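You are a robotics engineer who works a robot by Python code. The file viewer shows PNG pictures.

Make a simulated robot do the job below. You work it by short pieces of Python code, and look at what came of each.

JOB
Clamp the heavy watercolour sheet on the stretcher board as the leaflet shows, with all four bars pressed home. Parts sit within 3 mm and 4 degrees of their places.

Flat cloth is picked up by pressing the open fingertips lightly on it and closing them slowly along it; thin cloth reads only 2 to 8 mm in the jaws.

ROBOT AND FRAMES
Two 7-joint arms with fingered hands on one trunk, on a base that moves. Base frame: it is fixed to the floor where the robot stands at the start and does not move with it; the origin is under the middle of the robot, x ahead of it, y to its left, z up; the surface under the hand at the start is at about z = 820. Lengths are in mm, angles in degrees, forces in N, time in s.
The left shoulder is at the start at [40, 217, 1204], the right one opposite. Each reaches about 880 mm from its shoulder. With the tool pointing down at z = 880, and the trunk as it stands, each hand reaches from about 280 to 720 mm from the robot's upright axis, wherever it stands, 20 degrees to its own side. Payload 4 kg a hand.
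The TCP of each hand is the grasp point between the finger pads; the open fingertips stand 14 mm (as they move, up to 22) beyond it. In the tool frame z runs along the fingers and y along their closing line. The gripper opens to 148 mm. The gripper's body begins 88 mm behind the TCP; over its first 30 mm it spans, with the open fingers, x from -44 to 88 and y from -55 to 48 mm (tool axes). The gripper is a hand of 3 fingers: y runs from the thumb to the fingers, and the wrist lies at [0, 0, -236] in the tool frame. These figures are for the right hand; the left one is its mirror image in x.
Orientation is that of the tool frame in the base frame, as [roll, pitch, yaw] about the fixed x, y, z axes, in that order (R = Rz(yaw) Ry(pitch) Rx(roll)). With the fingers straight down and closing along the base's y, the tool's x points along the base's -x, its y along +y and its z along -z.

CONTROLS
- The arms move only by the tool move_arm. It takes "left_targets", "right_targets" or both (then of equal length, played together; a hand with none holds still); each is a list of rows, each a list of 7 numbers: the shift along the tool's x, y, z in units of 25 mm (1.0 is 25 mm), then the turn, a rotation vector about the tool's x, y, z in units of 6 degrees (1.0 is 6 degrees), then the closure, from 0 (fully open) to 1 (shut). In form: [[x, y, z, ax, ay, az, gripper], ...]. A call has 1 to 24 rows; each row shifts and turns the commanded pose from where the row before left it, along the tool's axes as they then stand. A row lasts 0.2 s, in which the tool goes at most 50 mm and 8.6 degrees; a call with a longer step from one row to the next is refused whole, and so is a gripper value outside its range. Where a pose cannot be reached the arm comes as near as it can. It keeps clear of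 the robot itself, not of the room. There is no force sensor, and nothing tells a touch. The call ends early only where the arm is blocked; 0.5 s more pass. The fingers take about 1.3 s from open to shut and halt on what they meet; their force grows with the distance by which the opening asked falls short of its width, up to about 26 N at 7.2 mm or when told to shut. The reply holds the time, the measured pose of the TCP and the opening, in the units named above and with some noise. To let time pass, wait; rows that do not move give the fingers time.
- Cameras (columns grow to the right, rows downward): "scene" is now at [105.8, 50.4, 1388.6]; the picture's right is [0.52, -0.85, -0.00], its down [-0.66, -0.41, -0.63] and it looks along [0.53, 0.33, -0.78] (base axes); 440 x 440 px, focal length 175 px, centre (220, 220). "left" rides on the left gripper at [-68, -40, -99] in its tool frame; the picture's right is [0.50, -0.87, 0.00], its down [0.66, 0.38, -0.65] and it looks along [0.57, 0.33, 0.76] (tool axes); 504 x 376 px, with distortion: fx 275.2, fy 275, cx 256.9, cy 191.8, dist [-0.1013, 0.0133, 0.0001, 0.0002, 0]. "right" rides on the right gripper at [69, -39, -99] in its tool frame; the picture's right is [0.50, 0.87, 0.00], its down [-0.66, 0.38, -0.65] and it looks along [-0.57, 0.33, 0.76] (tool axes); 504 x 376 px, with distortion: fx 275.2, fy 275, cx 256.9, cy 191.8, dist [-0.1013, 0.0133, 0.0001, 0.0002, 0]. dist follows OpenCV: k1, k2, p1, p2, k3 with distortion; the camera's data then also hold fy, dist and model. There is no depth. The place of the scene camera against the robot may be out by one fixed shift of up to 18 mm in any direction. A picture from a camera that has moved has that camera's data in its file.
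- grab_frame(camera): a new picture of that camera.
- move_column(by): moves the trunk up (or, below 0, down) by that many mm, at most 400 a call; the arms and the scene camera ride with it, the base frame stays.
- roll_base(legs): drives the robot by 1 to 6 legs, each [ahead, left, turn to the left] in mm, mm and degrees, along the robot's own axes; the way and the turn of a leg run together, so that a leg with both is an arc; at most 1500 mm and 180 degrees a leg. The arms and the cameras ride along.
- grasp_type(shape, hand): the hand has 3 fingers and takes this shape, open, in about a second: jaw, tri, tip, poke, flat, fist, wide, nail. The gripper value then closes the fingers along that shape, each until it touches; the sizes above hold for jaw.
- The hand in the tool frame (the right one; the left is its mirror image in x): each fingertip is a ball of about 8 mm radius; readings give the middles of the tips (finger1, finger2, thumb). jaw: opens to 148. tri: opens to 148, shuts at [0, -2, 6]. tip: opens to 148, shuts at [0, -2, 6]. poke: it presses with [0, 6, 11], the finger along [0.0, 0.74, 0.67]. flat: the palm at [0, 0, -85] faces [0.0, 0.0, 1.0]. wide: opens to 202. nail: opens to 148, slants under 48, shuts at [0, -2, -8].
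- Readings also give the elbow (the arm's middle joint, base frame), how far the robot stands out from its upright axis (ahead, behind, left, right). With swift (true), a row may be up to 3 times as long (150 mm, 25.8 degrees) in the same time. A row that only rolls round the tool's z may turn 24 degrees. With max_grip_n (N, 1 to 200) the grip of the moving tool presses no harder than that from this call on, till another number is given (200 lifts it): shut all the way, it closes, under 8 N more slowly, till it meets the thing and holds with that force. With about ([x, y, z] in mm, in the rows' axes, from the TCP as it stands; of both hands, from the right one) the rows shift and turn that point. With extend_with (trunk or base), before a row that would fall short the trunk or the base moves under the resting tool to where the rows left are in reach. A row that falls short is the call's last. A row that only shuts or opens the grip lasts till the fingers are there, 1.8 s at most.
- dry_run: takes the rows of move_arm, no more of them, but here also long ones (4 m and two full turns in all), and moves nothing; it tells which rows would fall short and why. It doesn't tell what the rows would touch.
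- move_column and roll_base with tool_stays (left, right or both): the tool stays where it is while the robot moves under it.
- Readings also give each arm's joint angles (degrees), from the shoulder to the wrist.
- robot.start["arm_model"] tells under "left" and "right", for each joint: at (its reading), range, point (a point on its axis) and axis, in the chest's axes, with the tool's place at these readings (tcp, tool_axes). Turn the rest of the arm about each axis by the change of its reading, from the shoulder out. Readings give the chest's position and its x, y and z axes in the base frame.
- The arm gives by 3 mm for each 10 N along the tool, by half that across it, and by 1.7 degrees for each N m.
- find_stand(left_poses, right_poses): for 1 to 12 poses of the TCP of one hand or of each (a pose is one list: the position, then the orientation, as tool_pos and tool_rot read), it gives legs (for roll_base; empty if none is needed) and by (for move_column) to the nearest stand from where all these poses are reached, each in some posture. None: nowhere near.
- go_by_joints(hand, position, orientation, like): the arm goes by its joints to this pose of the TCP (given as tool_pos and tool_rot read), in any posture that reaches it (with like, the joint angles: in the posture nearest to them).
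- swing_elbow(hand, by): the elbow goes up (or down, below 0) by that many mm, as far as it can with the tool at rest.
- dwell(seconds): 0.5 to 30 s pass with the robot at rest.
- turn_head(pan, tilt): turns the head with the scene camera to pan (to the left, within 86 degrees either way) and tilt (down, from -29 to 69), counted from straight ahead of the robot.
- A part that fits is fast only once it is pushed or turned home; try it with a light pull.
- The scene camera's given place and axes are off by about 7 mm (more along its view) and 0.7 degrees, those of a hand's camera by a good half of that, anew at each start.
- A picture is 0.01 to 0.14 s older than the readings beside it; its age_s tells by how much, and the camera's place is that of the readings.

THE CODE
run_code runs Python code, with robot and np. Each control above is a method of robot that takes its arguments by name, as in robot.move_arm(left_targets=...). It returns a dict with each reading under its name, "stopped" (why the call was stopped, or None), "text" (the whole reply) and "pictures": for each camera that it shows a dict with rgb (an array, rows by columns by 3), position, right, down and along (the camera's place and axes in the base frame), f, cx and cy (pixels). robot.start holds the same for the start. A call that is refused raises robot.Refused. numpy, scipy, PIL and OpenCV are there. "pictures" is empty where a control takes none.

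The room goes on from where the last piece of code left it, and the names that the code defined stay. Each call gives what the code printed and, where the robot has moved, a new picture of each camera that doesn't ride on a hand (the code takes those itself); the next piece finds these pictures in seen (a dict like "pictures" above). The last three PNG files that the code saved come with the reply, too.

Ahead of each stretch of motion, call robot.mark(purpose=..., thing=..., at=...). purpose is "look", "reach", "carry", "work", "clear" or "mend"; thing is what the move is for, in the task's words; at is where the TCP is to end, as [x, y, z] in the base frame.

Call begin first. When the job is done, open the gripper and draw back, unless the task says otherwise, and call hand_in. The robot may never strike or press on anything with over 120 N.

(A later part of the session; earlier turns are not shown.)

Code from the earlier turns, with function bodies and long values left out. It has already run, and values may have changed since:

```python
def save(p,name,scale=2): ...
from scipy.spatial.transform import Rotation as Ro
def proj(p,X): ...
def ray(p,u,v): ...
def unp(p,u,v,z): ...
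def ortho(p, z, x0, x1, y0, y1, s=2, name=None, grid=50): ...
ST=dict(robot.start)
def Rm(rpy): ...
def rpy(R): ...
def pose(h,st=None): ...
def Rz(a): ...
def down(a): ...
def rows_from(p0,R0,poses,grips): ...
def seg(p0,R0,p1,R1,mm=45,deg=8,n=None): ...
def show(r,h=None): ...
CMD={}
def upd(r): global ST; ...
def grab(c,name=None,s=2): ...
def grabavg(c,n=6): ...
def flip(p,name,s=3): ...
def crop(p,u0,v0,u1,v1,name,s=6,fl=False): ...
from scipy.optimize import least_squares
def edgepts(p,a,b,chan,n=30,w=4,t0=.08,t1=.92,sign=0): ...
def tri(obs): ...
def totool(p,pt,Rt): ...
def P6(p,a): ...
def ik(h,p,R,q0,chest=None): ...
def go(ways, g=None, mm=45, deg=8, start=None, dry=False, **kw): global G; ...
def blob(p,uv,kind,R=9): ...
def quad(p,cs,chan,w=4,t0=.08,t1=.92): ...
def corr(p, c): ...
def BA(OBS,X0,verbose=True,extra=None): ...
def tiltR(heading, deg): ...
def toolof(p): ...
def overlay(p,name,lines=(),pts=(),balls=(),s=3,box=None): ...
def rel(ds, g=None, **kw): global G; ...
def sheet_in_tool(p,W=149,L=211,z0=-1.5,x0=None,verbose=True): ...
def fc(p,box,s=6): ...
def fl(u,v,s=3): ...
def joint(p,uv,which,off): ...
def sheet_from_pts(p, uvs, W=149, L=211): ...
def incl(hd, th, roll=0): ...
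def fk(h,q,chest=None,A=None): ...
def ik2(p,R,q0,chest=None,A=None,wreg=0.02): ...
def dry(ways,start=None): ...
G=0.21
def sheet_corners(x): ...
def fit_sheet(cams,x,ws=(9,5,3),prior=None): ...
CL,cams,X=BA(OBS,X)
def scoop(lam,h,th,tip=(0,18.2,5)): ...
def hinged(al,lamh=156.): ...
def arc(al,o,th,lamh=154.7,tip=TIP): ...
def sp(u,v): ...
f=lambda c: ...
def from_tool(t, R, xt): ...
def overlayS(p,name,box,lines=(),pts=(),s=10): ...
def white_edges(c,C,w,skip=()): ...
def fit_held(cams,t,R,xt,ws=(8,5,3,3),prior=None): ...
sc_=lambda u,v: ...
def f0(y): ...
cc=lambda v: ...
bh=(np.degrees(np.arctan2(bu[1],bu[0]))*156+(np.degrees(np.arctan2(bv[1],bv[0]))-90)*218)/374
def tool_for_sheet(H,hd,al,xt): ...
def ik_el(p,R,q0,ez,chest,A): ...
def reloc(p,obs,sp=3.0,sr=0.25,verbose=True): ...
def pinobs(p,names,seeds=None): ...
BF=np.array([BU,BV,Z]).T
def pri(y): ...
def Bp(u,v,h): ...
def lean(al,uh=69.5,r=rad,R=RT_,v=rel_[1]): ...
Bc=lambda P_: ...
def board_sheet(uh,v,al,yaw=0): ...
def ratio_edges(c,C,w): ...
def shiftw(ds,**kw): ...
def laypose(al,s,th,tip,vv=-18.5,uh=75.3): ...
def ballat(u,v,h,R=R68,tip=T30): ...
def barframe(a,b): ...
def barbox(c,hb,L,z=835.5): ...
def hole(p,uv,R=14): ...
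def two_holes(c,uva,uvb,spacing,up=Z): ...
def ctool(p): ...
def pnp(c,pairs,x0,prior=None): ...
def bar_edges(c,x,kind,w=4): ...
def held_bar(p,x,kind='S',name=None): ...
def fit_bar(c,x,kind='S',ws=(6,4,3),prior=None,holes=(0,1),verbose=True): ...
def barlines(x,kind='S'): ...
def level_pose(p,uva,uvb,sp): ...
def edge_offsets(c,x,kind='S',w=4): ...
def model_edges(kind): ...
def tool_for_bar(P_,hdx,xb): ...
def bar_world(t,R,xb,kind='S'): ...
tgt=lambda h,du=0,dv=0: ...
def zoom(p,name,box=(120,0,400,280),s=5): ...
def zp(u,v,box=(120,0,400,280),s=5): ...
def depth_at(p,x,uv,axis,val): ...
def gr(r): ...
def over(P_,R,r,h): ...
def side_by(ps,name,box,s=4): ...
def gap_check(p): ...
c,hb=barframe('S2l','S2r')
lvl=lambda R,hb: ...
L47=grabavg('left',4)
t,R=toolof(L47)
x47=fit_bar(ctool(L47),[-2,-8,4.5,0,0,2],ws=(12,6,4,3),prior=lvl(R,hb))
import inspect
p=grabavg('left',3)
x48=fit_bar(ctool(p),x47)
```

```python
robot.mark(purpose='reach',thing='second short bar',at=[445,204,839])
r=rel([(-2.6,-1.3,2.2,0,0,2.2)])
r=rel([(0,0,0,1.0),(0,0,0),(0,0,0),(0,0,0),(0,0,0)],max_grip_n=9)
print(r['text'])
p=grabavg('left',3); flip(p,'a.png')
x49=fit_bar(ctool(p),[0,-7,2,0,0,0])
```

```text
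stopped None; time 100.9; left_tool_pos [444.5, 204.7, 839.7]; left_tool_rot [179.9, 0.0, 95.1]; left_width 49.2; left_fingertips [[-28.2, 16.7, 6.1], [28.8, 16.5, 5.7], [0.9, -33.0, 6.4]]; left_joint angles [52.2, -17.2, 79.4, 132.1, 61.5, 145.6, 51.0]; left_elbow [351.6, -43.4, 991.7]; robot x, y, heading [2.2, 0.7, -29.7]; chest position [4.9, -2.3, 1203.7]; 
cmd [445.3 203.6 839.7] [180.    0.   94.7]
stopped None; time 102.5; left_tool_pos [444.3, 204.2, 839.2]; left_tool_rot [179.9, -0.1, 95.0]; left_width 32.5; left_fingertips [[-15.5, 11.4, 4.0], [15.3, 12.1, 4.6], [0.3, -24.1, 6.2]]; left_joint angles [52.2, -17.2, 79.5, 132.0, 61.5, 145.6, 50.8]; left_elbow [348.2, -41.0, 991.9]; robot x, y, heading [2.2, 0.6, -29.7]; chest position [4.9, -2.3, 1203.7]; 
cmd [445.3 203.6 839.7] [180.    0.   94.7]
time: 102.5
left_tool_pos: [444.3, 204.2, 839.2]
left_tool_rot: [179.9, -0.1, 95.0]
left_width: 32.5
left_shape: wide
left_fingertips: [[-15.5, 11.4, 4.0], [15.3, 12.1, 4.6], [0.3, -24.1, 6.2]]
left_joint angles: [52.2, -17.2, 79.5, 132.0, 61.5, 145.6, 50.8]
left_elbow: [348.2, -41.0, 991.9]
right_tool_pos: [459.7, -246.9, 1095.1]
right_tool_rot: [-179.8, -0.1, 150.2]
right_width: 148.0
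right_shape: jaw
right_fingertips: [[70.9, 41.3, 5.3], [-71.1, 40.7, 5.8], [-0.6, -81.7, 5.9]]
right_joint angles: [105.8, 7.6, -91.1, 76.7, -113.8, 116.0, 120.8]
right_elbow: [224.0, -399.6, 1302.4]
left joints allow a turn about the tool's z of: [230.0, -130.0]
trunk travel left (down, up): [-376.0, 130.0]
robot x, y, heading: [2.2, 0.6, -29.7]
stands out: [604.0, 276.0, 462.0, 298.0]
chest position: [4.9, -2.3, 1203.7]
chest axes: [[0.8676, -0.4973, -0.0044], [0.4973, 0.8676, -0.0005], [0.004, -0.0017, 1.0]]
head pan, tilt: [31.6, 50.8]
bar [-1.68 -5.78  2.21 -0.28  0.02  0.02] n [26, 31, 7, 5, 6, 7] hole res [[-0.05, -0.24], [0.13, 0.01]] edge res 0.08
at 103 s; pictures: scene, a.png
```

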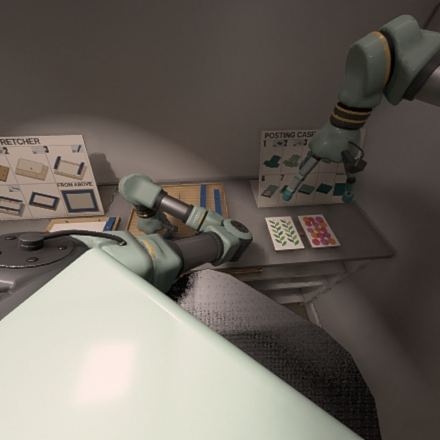

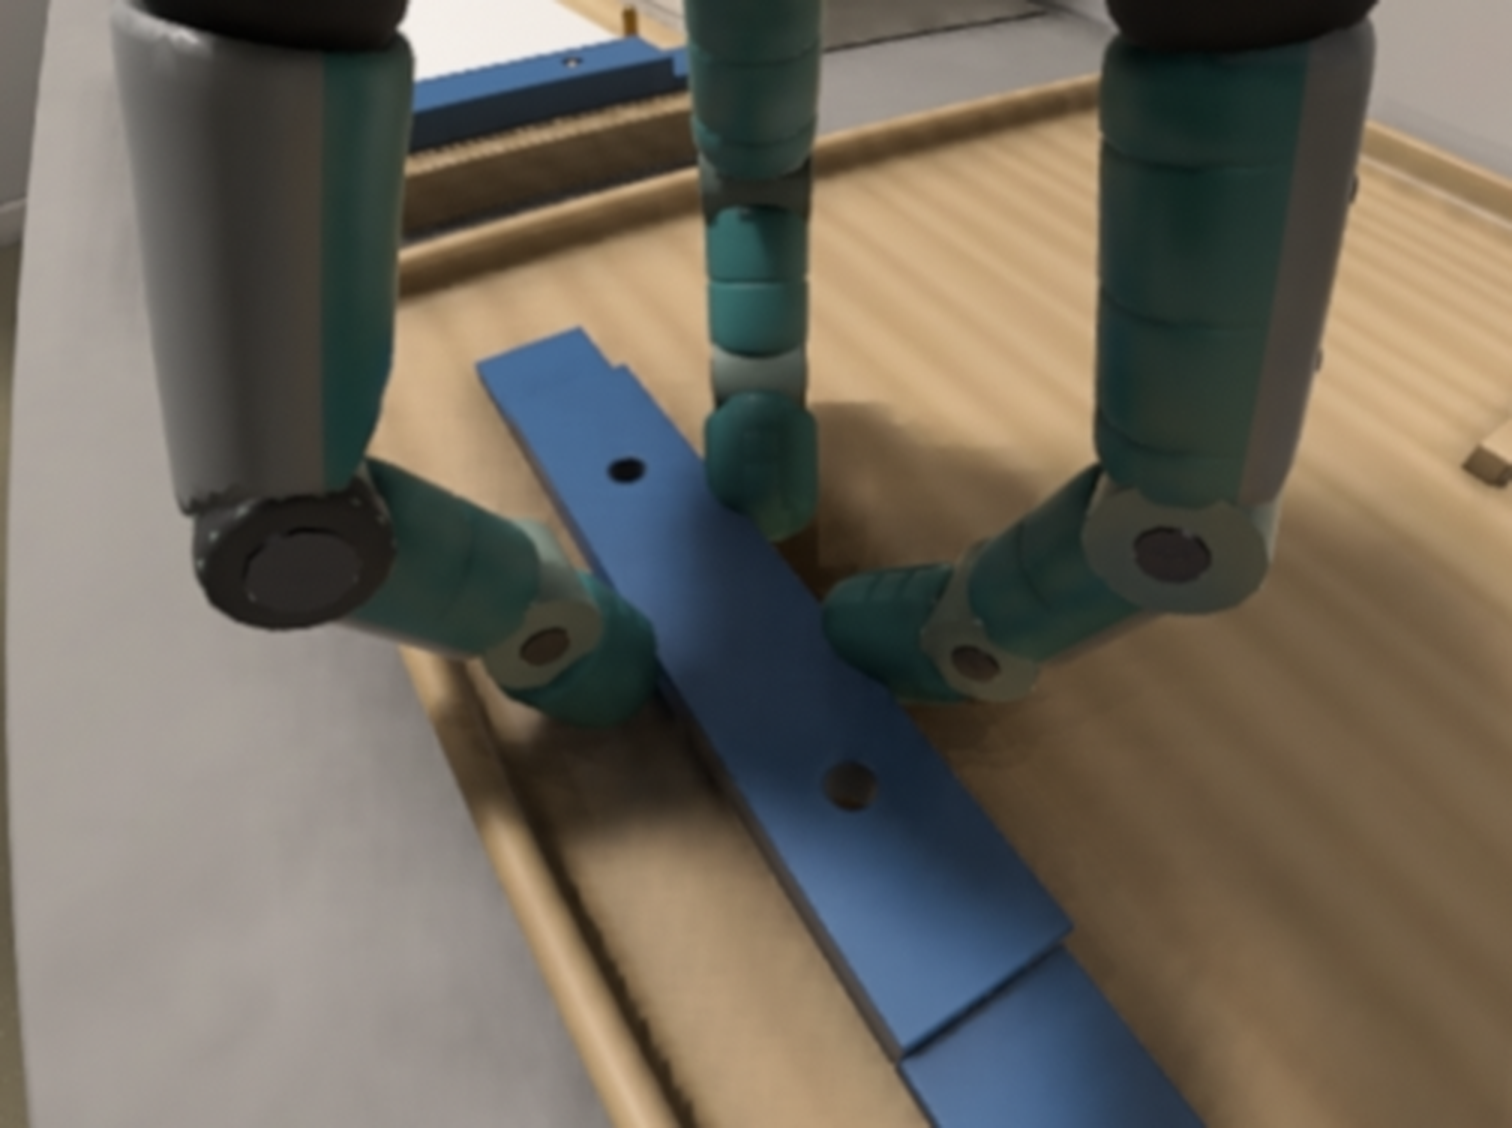

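```python
r=robot.grab_frame(camera='left'); print({k:r[k] for k in r if k in('time','left_fingertips','left_width')}, list(r.keys())[:30])
```

```text
{} ['stopped', 'text', 'taken', 'pictures']
at 103 s; pictures: none, as the robot has not moved
```

```python
p2=grabavg('left',3)
d=np.abs(p2['rgb'].astype(float)-p['rgb'].astype(float)).mean(2)
print((d>20).sum())
if (d>20).sum()<60:
    robot.mark(purpose='carry',thing='second short bar',at=[445,204,876])
    r=rel([(0,0,-1.5),(0,0,-3),(0,0,-5.5),(0,0,-10),(0,0,-16)])
    p=grabavg('left',3); flip(p,'a.png')
    x50=fit_bar(ctool(p),x49)
```

```text
0
stopped None; time 104.1; left_tool_pos [444.6, 203.0, 874.3]; left_tool_rot [179.8, 0.0, 95.0]; left_width 31.4; left_fingertips [[-15.5, 11.4, 4.0], [16.2, 12.7, 4.9], [0.3, -25.2, 6.0]]; left_joint angles [59.4, -16.5, 80.1, 134.9, 55.5, 143.1, 46.6]; left_elbow [376.7, -52.4, 1026.9]; robot x, y, heading [2.2, 0.6, -29.7]; chest position [5.2, -2.4, 1203.7]; 
cmd [445.3 203.6 875.7] [180.    0.   94.7]
bar [-1.65 -6.53  2.67 -0.82  0.55 -0.16] n [28, 29, 7, 5, 6, 7] hole res [[-0.21, -0.13], [0.3, -0.13]] edge res 0.11
at 104 s; pictures: scene, a.png
```

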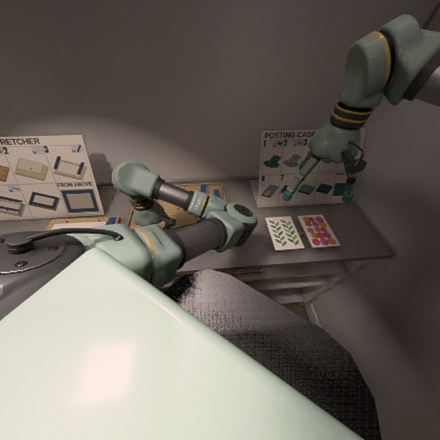

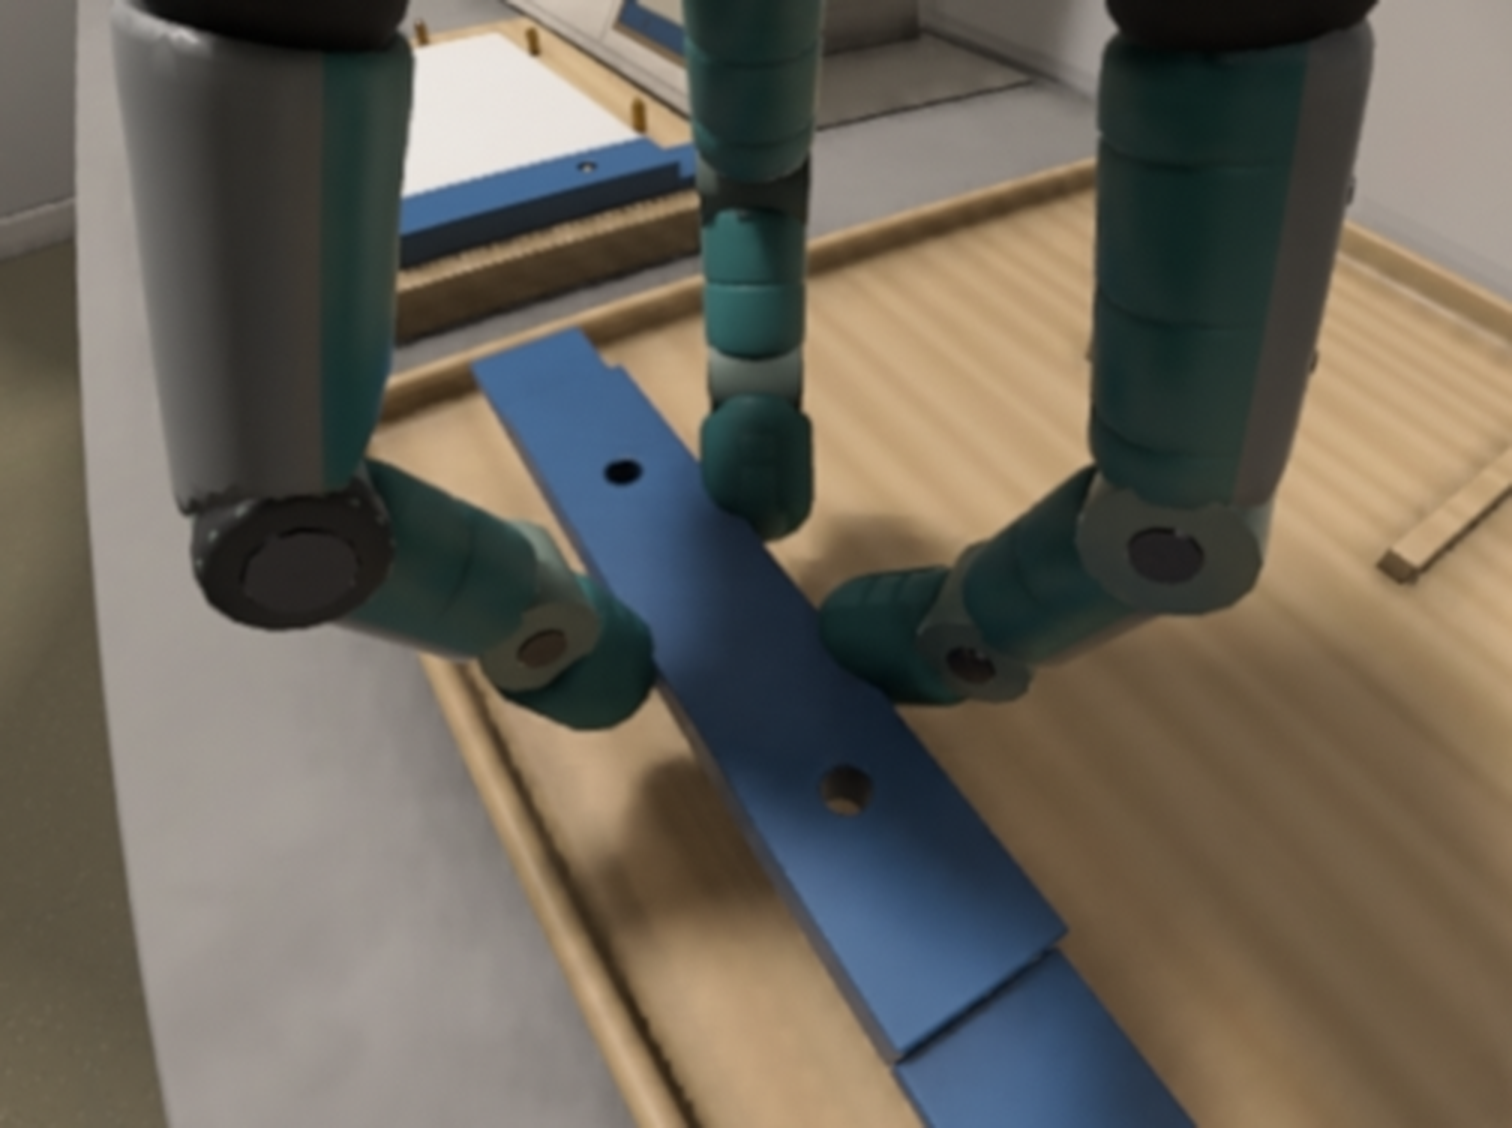

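```python
xb=x50.copy(); xb[3:5]*=0.5
Ph,Rh=tool_for_bar(Bp(-2,109.3-18,36),bh,xb)
print(Ph.round(1),rpy(Rh).round(1))
p0,R0=CMD['left']
Rm=down(-83.1-45)
ways=[(np.array([432,330,905.]),Rm),(Ph+np.array([0,-60,18]),Rh),(Ph,Rh,None,30)]
go(ways,dry=True)
```

```text
[426.5 592.8 877.1] [-179.6    0.3    6.4]
Traceback (most recent call last):
  File "code89", line 8, in <module>
    go(ways,dry=True)
    ~~^^^^^^^^^^^^^^^
  File "code13", line 6, in go
    p,R=start if start is not None else pose('left'); p0,R0=p,R
                                        ~~~~^^^^^^^^
  File "code3", line 11, in pose
    return np.array(st[h+'_tool_pos'],float),Rm(st[h+'_tool_rot'])
                                             ~~^^^^^^^^^^^^^^^^^^^
TypeError: 'numpy.ndarray' object is not callable
at 104 s; pictures: none, as the robot has not moved
```

```python
Rm=lambda e: Ro.from_euler('xyz',np.array(e,float),degrees=True).as_matrix()
print(np.abs(Rm(rpy(Rh))-Rh).max(), pose('left'))
Rmid=down(-83.1-45)
ways=[(np.array([432,330,905.]),Rmid),(Ph+np.array([0,-60,18]),Rh),(Ph,Rh,None,30)]
go(ways,dry=True)
```

```text
5.35162192338845e-16 (array([444.6, 203. , 874.3]), array([[-8.71557427e-02,  9.96188629e-01,  3.47736843e-03],
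       [ 9.96194698e-01,  8.71552118e-02,  3.04230317e-04],
       [-2.16840434e-19,  3.49065142e-03, -9.99993908e-01]]))
15 every row is in reach
left fingertips at the last pose, as now bent (base frame): [[415.0, 580.0, 874.0], [446.0, 584.0, 873.0], [426.0, 619.0, 873.0]]
at 104 s; pictures: scene
```

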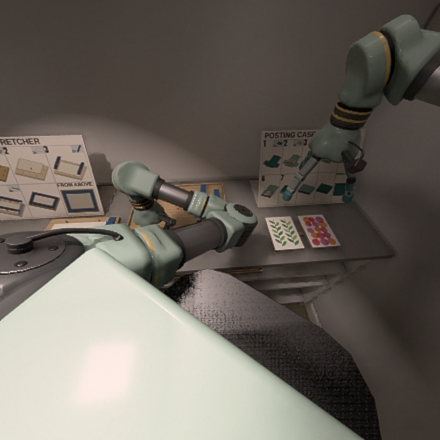

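```python
robot.mark(purpose='carry',thing='second short bar',at=[float(v) for v in tool_for_bar(Bp(0,109.3,13),bh,xb)[0]])
r=go(ways,start=toolof(p))
p=grabavg('left',4); flip(p,'a.png')
x51=fit_bar(ctool(p),x50)
c0=corr(p,CL)
overlay(c0,'b.png',pts=[X[n] for n in X if n[0]=='p'])
```

```text
stopped None; time 107.8; left_tool_pos [430.5, 595.7, 878.0]; left_tool_rot [-179.5, 0.1, 6.2]; left_width 30.7; left_fingertips [[-15.6, 12.6, 3.6], [14.8, 12.0, 4.2], [-0.6, -24.2, 6.4]]; left_joint angles [67.1, 47.4, 102.9, 84.8, 68.8, 112.9, -44.5]; left_elbow [465.1, 314.0, 1112.1]; robot x, y, heading [2.2, 0.6, -29.7]; chest position [6.1, 1.5, 1203.7]; 
bar [-1.53 -5.65  2.73 -0.6   0.56  0.07] n [27, 34, 5, 5, 6, 7] hole res [[-0.11, -0.14], [-0.04, 0.04]] edge res 0.13
at 108 s; pictures: scene, a.png, b.png
```

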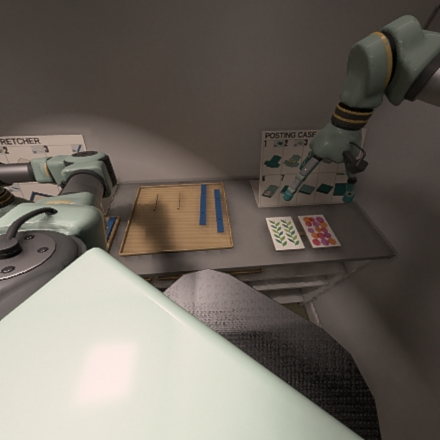

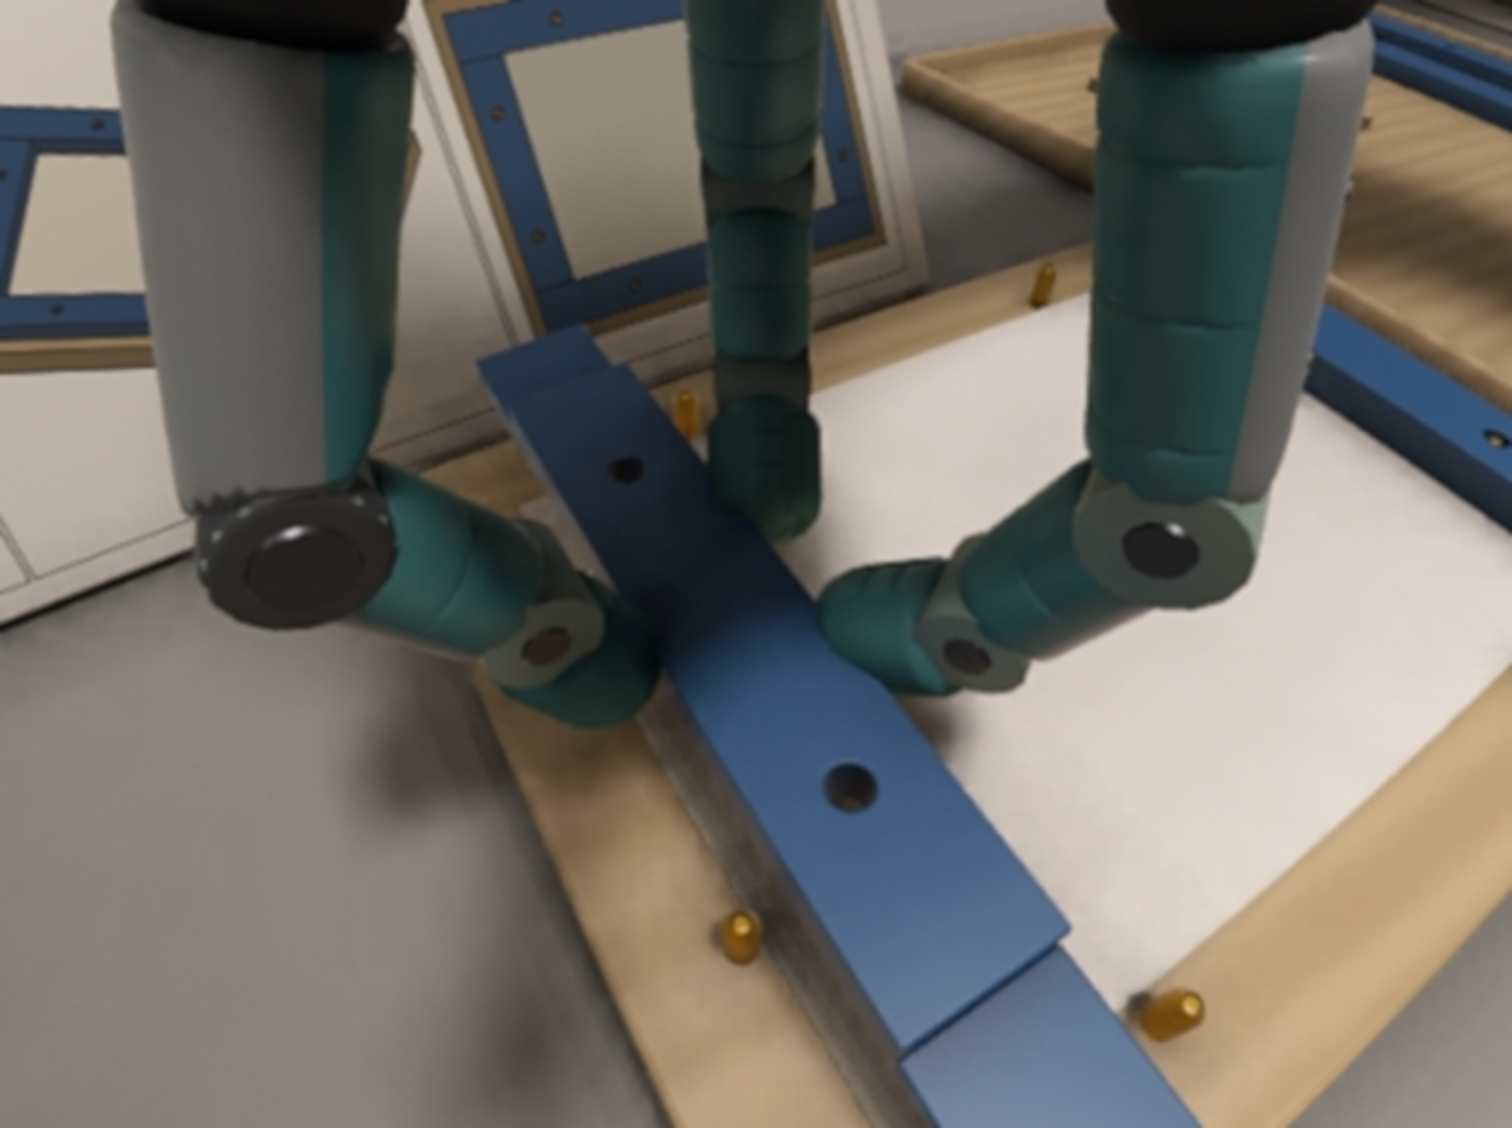

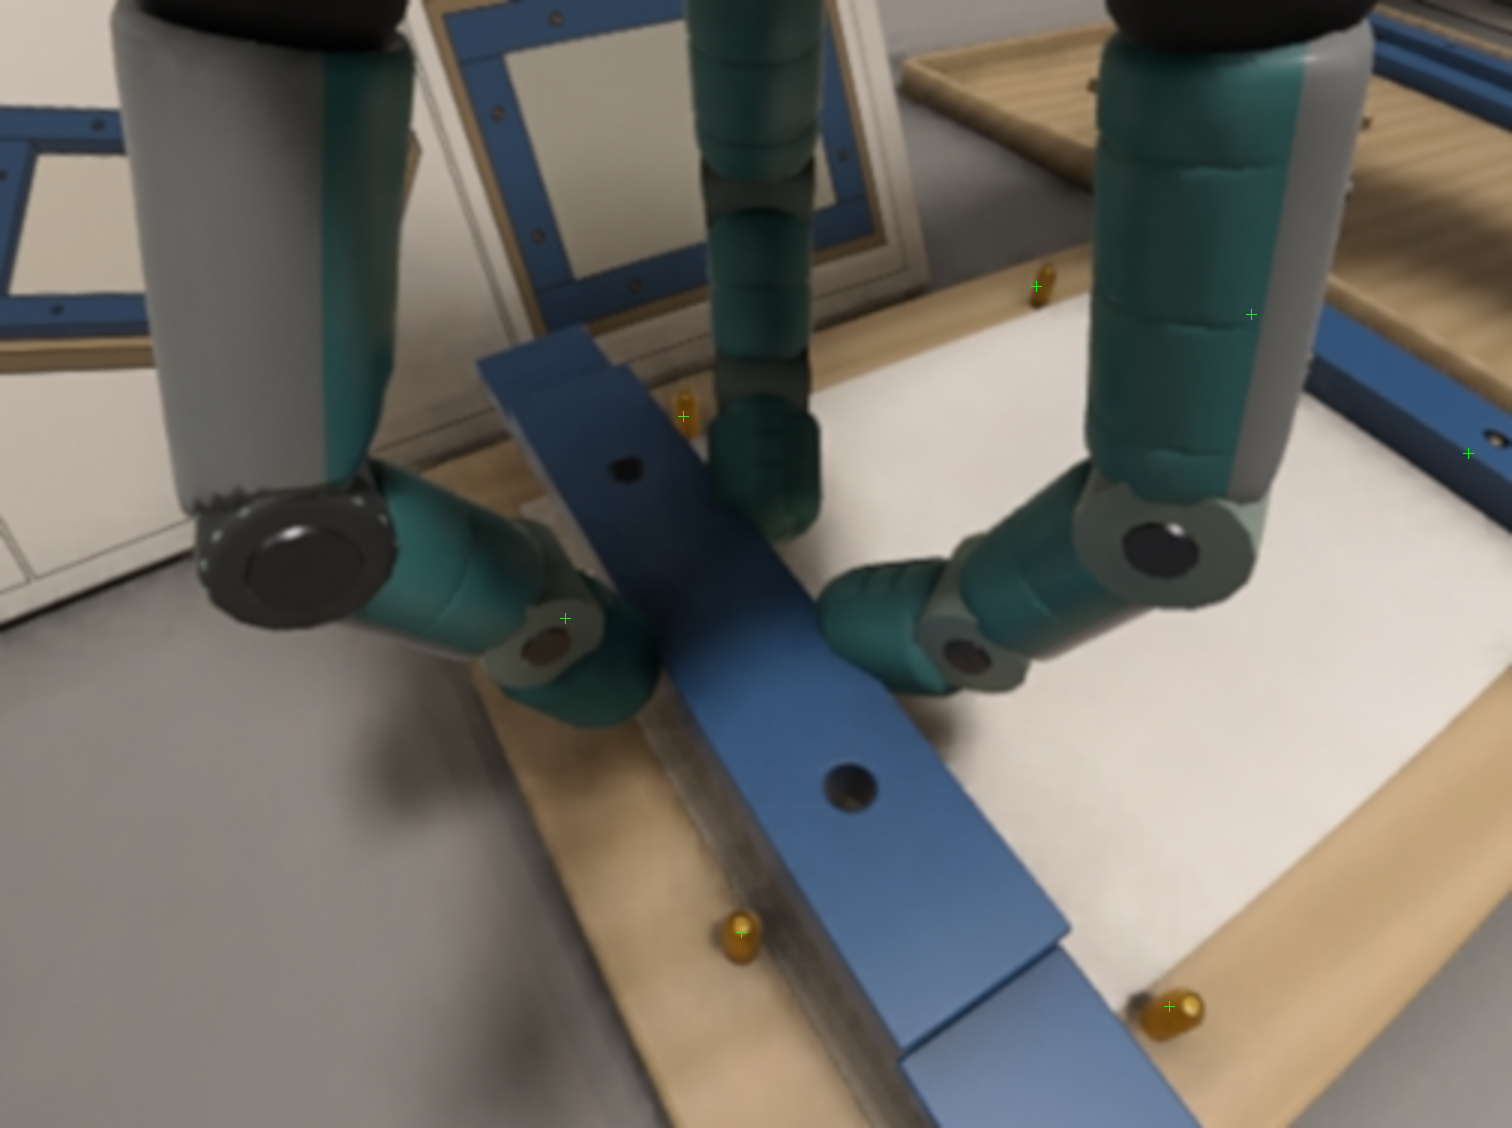

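```python
def reloc2(p,obs,sp=4.0,sr=0.25,sz=1.5,szz=2.0,verbose=True):
    c0=corr(p,CL); t,R=toolof(p)
    A0=np.array([c0['right'],c0['down'],c0['along']]).T
    def cam(y):
        dR=Ro.from_rotvec(y[3:6],degrees=True).as_matrix(); c=dict(c0)
        c['position']=t+y[:3]+dR@(np.array(c0['position'])-t); A=dR@A0
        c['right'],c['down'],c['along']=A[:,0],A[:,1],A[:,2]; return c,dR
    f=lambda y: np.r_[np.concatenate([(proj(cam(y)[0],Xp)-uv)/.35 for Xp,uv in obs]),y/np.array([sp,sp,szz,sr,sr,sz])]
    s=least_squares(f,np.zeros(6),loss='soft_l1',f_scale=2); c,dR=cam(s.x)
    J=s.jac; sd=np.sqrt(np.diag(np.linalg.inv(J.T@J)))
    if verbose: print('reloc2',s.x.round(2),'sd',sd.round(2),'res',(s.fun[:-6]*.35).round(2))
    return c,t+s.x[:3],dR@R
obs=pinobs(p,['pLn','pNl','pFl','pFr'])
print([o[1].round(1) for o in obs])
c,t,R=reloc2(p,obs)
print(bar_world(t,R,x51))
c_,t_,R_=reloc(p,obs); print(bar_world(t_,R_,x51))
overlay(c,'b.png',pts=[X[n] for n in X if n[0]=='p']+[Bp(-35,-109.3,13)])
```

```text
[array([256.9,  63.3]), array([113.1,  37.2]), array([274.1, 243.3]), array([158.1, 280.9])]
reloc2 [ 1.11 -0.2  -1.96 -0.45  0.56  0.3 ] sd [0.21 0.24 0.53 0.32 0.25 0.16] res [ 0.06  0.21 -0.12  0.16  1.28 -4.51 -1.47  0.16]
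holes (u,v,top h) [array([-32.4,  91.1,  34.4]), array([37.6, 91.1, 34.1])] roll 0.5
[array([-32.4,  91.1,  34.4]), array([37.6, 91.1, 34.1])]
reloc shift [ 1.1 -0.2 -2. ] rot [ 0.3  -0.33 -0.63] res 4.52 4
holes (u,v,top h) [array([-32.3,  91.1,  34.3]), array([37.7, 91. , 34. ])] roll 0.6
[array([-32.3,  91.1,  34.3]), array([37.7, 91. , 34. ])]
at 108 s; pictures: b.png
```

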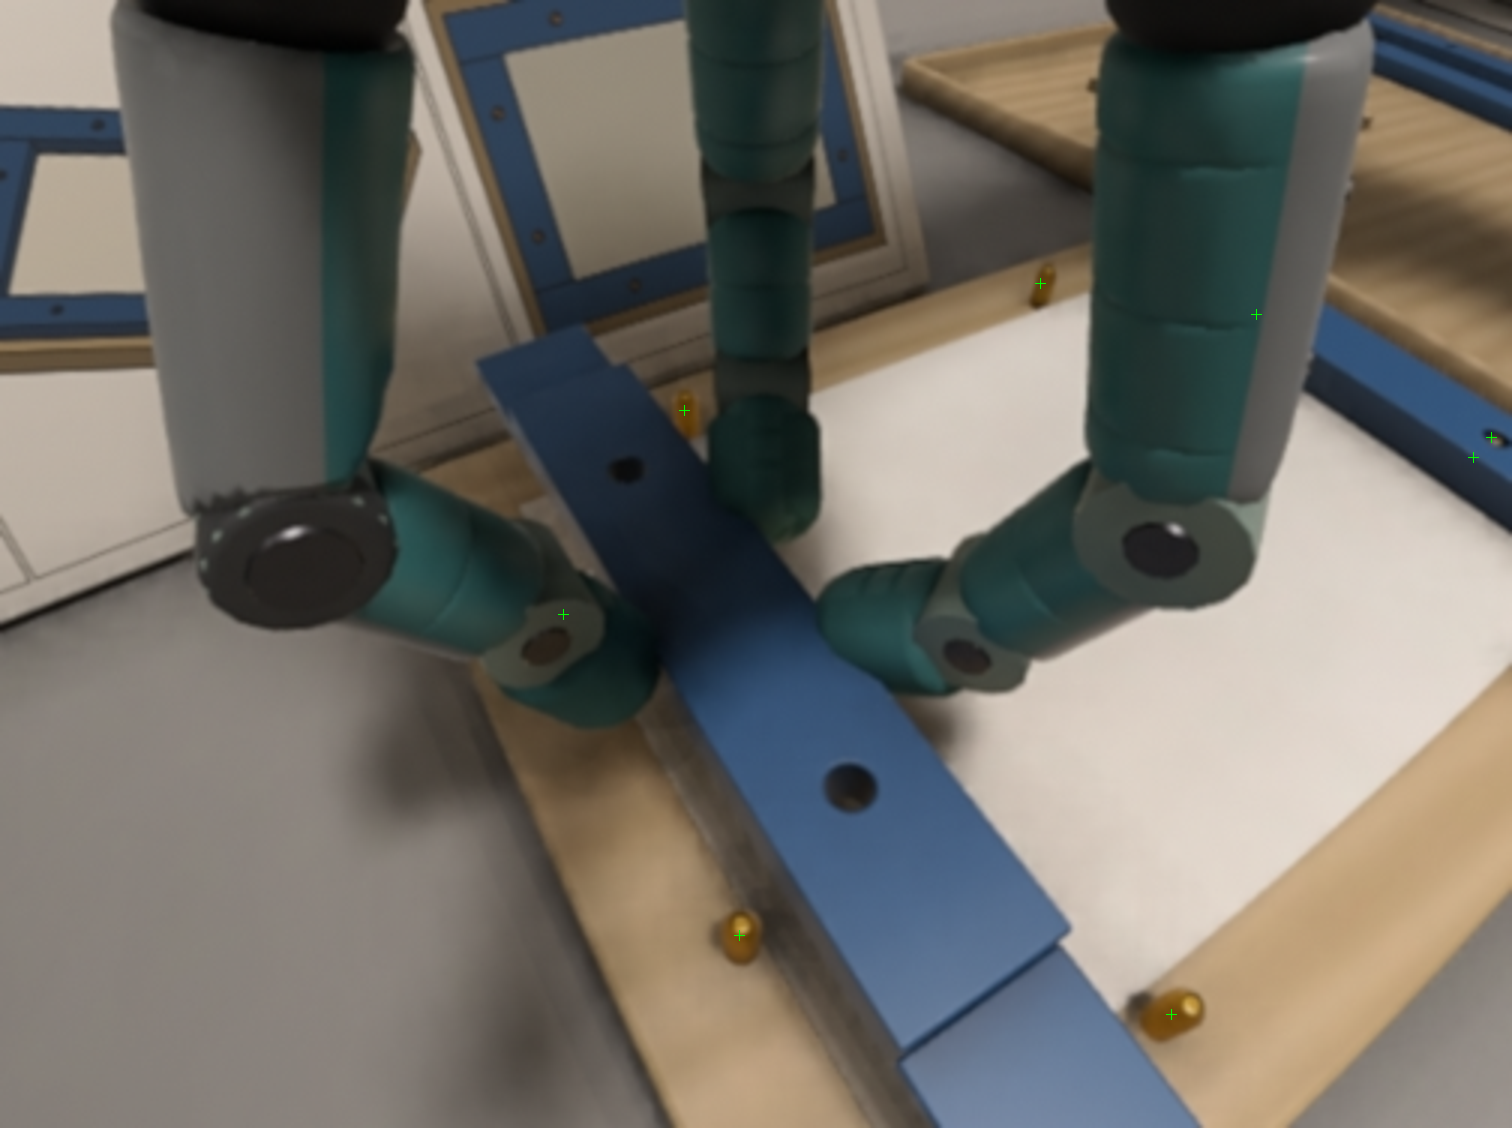

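```python
obs2=[obs[0],obs[1],(X['pFl'],np.array(fl(686,414))),obs[3],(Bp(-35,-109.3,13),np.array(fl(1496,438)))]
print(fl(686,414))
c,t,R=reloc2(p,obs2)
bar_world(t,R,x51)
zoom_=inspect.signature(zoom); print(zoom_)
overlay(c,'b.png',pts=[X[n] for n in X if n[0]=='p']+[Bp(-35,-109.3,13)])
```

```text
(274.83333333333337, 237.5)
reloc2 [ 0.85 -0.33 -1.1  -0.01  0.14  0.45] sd [0.14 0.15 0.31 0.12 0.14 0.07] res [ 0.11 -0.04 -0.03 -0.07  0.09  0.03 -1.87 -0.39  0.42  0.48]
holes (u,v,top h) [array([-32.6,  90.9,  35. ]), array([37.4, 91.1, 35.3])] roll 0.1
(p, name, box=(120, 0, 400, 280), s=5)
at 108 s; pictures: b.png
```

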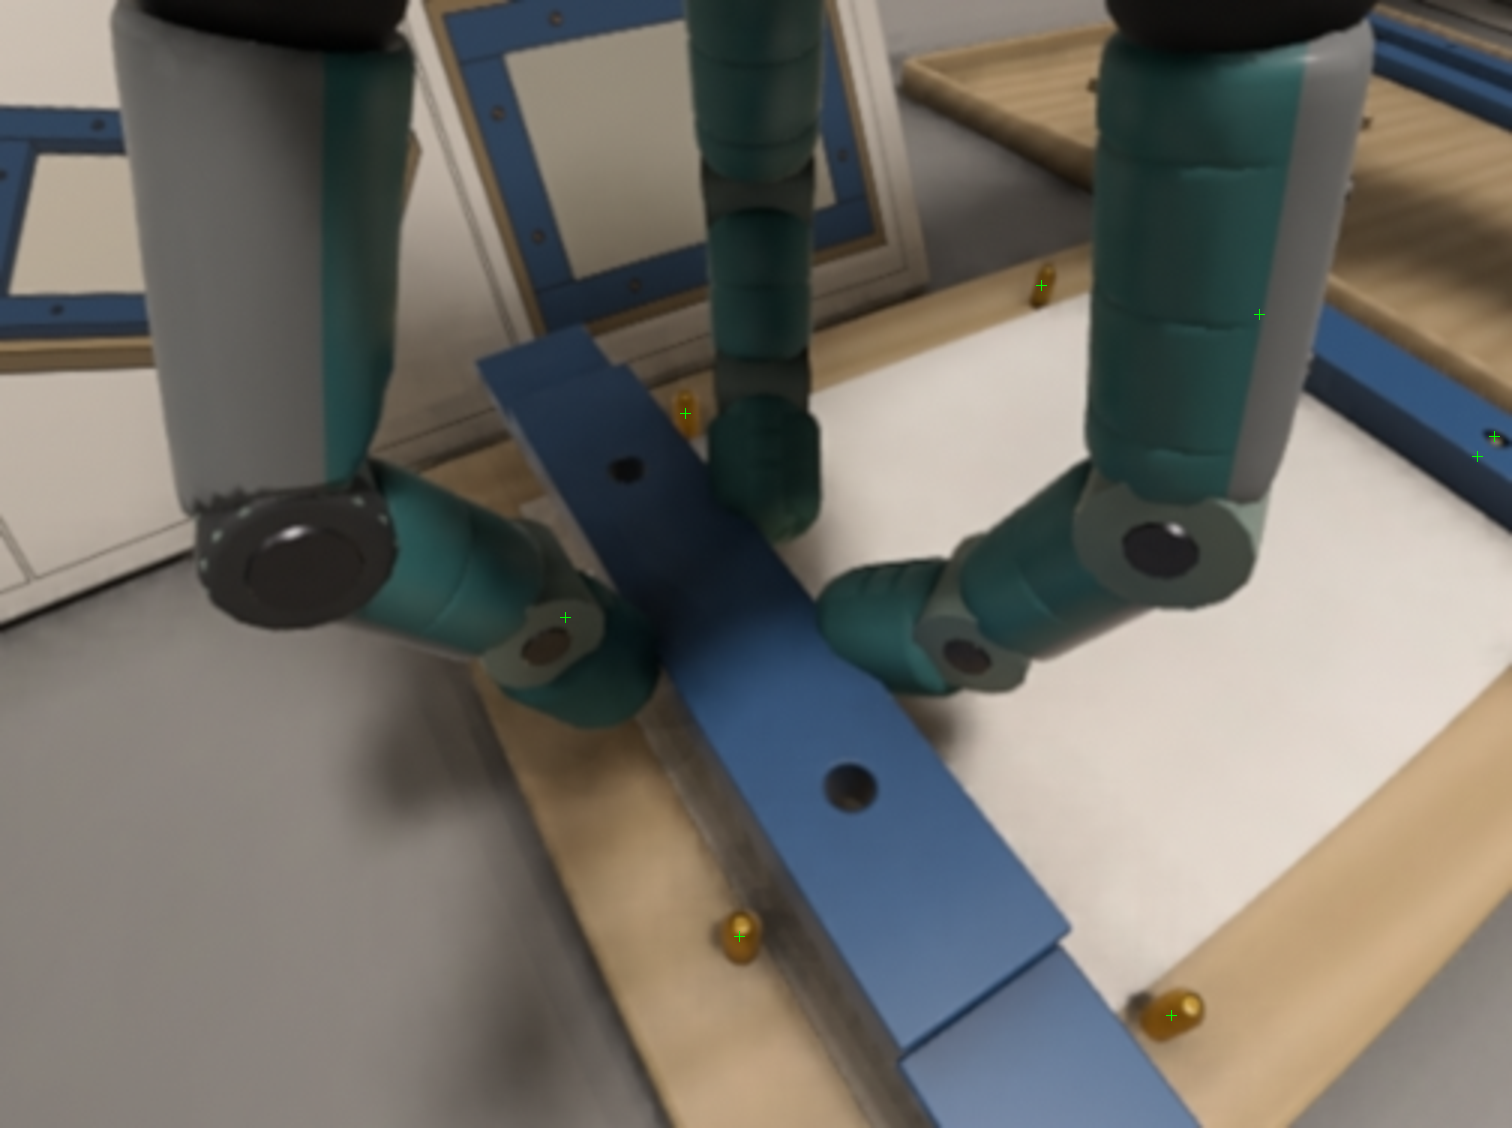

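```python
obs2[3]=(X['pFr'],np.array(fl(1044,285)))
c,t,R=reloc2(p,obs2); hw=bar_world(t,R,x51)
print(Bc(X['pLn']),Bc(X['pLf']))
tg=(Bc(X['pLn'])+Bc(X['pLf']))/2; cur=(hw[0]+hw[1])/2
d=np.array([tg[0]-cur[0],tg[1]-cur[1],27.5-cur[2]]); print(d)
dw=BF@d
r=shiftw([dw*np.array([.6,.6,.3]),dw*np.array([.4,.4,.7])])
p=grabavg('left',4); 
x52=fit_bar(ctool(p),x51)
overlay(corr(p,CL),'b.png',pts=[X[n] for n in X if n[0]=='p'])
```

```text
reloc2 [ 0.82 -0.19 -1.01  0.    0.15  0.56] sd [0.14 0.14 0.31 0.11 0.14 0.06] res [ 0.03  0.11  0.   -0.18 -0.29  0.05  0.28 -0.15 -0.01  0.16]
holes (u,v,top h) [array([-32.6,  91. ,  35.1]), array([37.4, 91.3, 35.3])] roll 0.1
[-34.9 109.4   5.9] [ 34.8 109.3   5.9]
[-2.45 18.2  -7.7 ]
stopped None; time 109.7; left_tool_pos [426.7, 611.4, 870.8]; left_tool_rot [-179.5, 0.1, 6.2]; left_width 30.7; left_fingertips [[-15.6, 12.6, 3.6], [14.8, 12.0, 4.2], [-0.6, -24.2, 6.4]]; left_joint angles [65.0, 49.8, 104.7, 81.1, 70.1, 112.0, -43.1]; left_elbow [455.7, 329.6, 1107.2]; robot x, y, heading [2.2, 0.6, -29.7]; chest position [6.0, 1.8, 1203.7]; 
cmd [422.  610.6 869.4] [-179.6    0.3    6.4]
bar [-1.54 -5.75  2.72 -0.85  0.6  -0.01] n [27, 18, 7, 5, 6, 7] hole res [[-0.04, -0.25], [0.11, -0.03]] edge res 0.16
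at 110 s; pictures: scene, b.png
```

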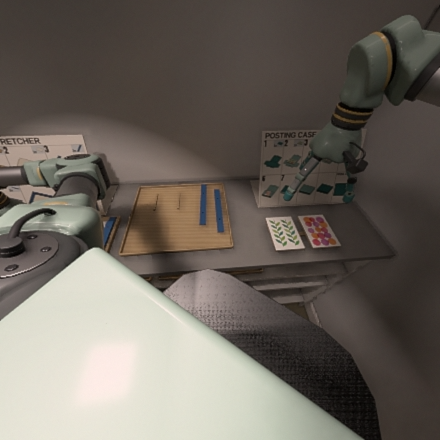

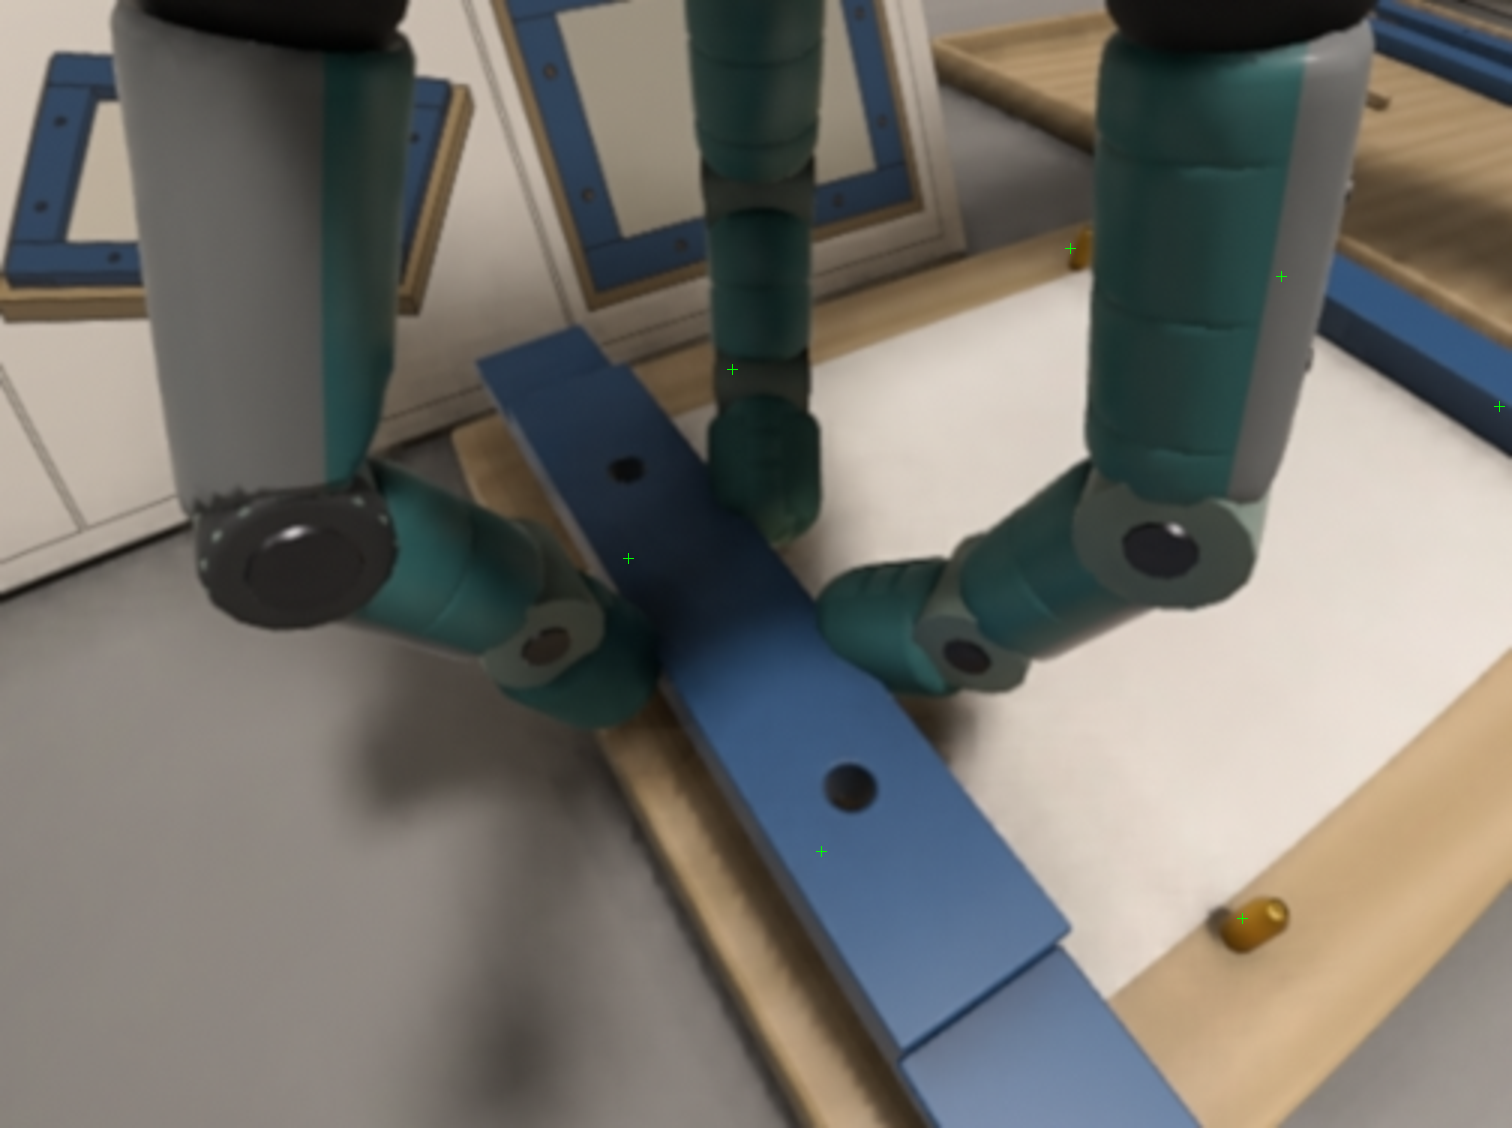

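```python
def reloc3(p,obs,mu,sd,verbose=True):
    c0=corr(p,CL); t,R=toolof(p); mu=np.array(mu,float)
    A0=np.array([c0['right'],c0['down'],c0['along']]).T
    def cam(y):
        dR=Ro.from_rotvec(y[3:6],degrees=True).as_matrix(); c=dict(c0)
        c['position']=t+y[:3]+dR@(np.array(c0['position'])-t); A=dR@A0
        c['right'],c['down'],c['along']=A[:,0],A[:,1],A[:,2]; return c,dR
    f=lambda y: np.r_[np.concatenate([(proj(cam(y)[0],Xp)-uv)/.35 for Xp,uv in obs]),(y-mu)/np.array(sd)]
    s=least_squares(f,mu,loss='soft_l1',f_scale=2); c,dR=cam(s.x)
    J=s.jac; sd_=np.sqrt(np.diag(np.linalg.inv(J.T@J)))
    if verbose: print('reloc3',s.x.round(2),'sd',sd_.round(2),'res',(s.fun[:-6]*.35).round(2))
    return c,t+s.x[:3],dR@R
o=pinobs(p,['pNl'])+[(X['pFr'],np.array(fl(1083,248)))]
print(toolof(p)[0])
c,t,R=reloc3(p,o,[.8,-.2,-1,0,.15,.56],[2,2,.5,.15,.15,.15]); hw=bar_world(t,R,x52)
brd=[[Bp(100,130,0),Bp(100,-130,0)],[Bp(100,130,0),Bp(-100,130,0)],[Bp(-73.3,106,0.5),Bp(-73.3,-104.4,.5)],[Bp(75.1,106,0.5),Bp(75.1,-104.4,.5)]]
overlay(c,'b.png',pts=[X[n] for n in X if n[0]=='p'],lines=brd)
```

```text
[425.13367395 609.77172184 871.28186079]
reloc3 [ 1.08  1.08 -1.    0.01  0.17  0.63] sd [0.19 0.32 0.4  0.13 0.13 0.1 ] res [-0.04 -0.01  0.11 -0.  ]
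holes (u,v,top h) [array([-35.2, 108.3,  29. ]), array([ 34.8, 108.6,  29.3])] roll 0.2
at 110 s; pictures: b.png
```

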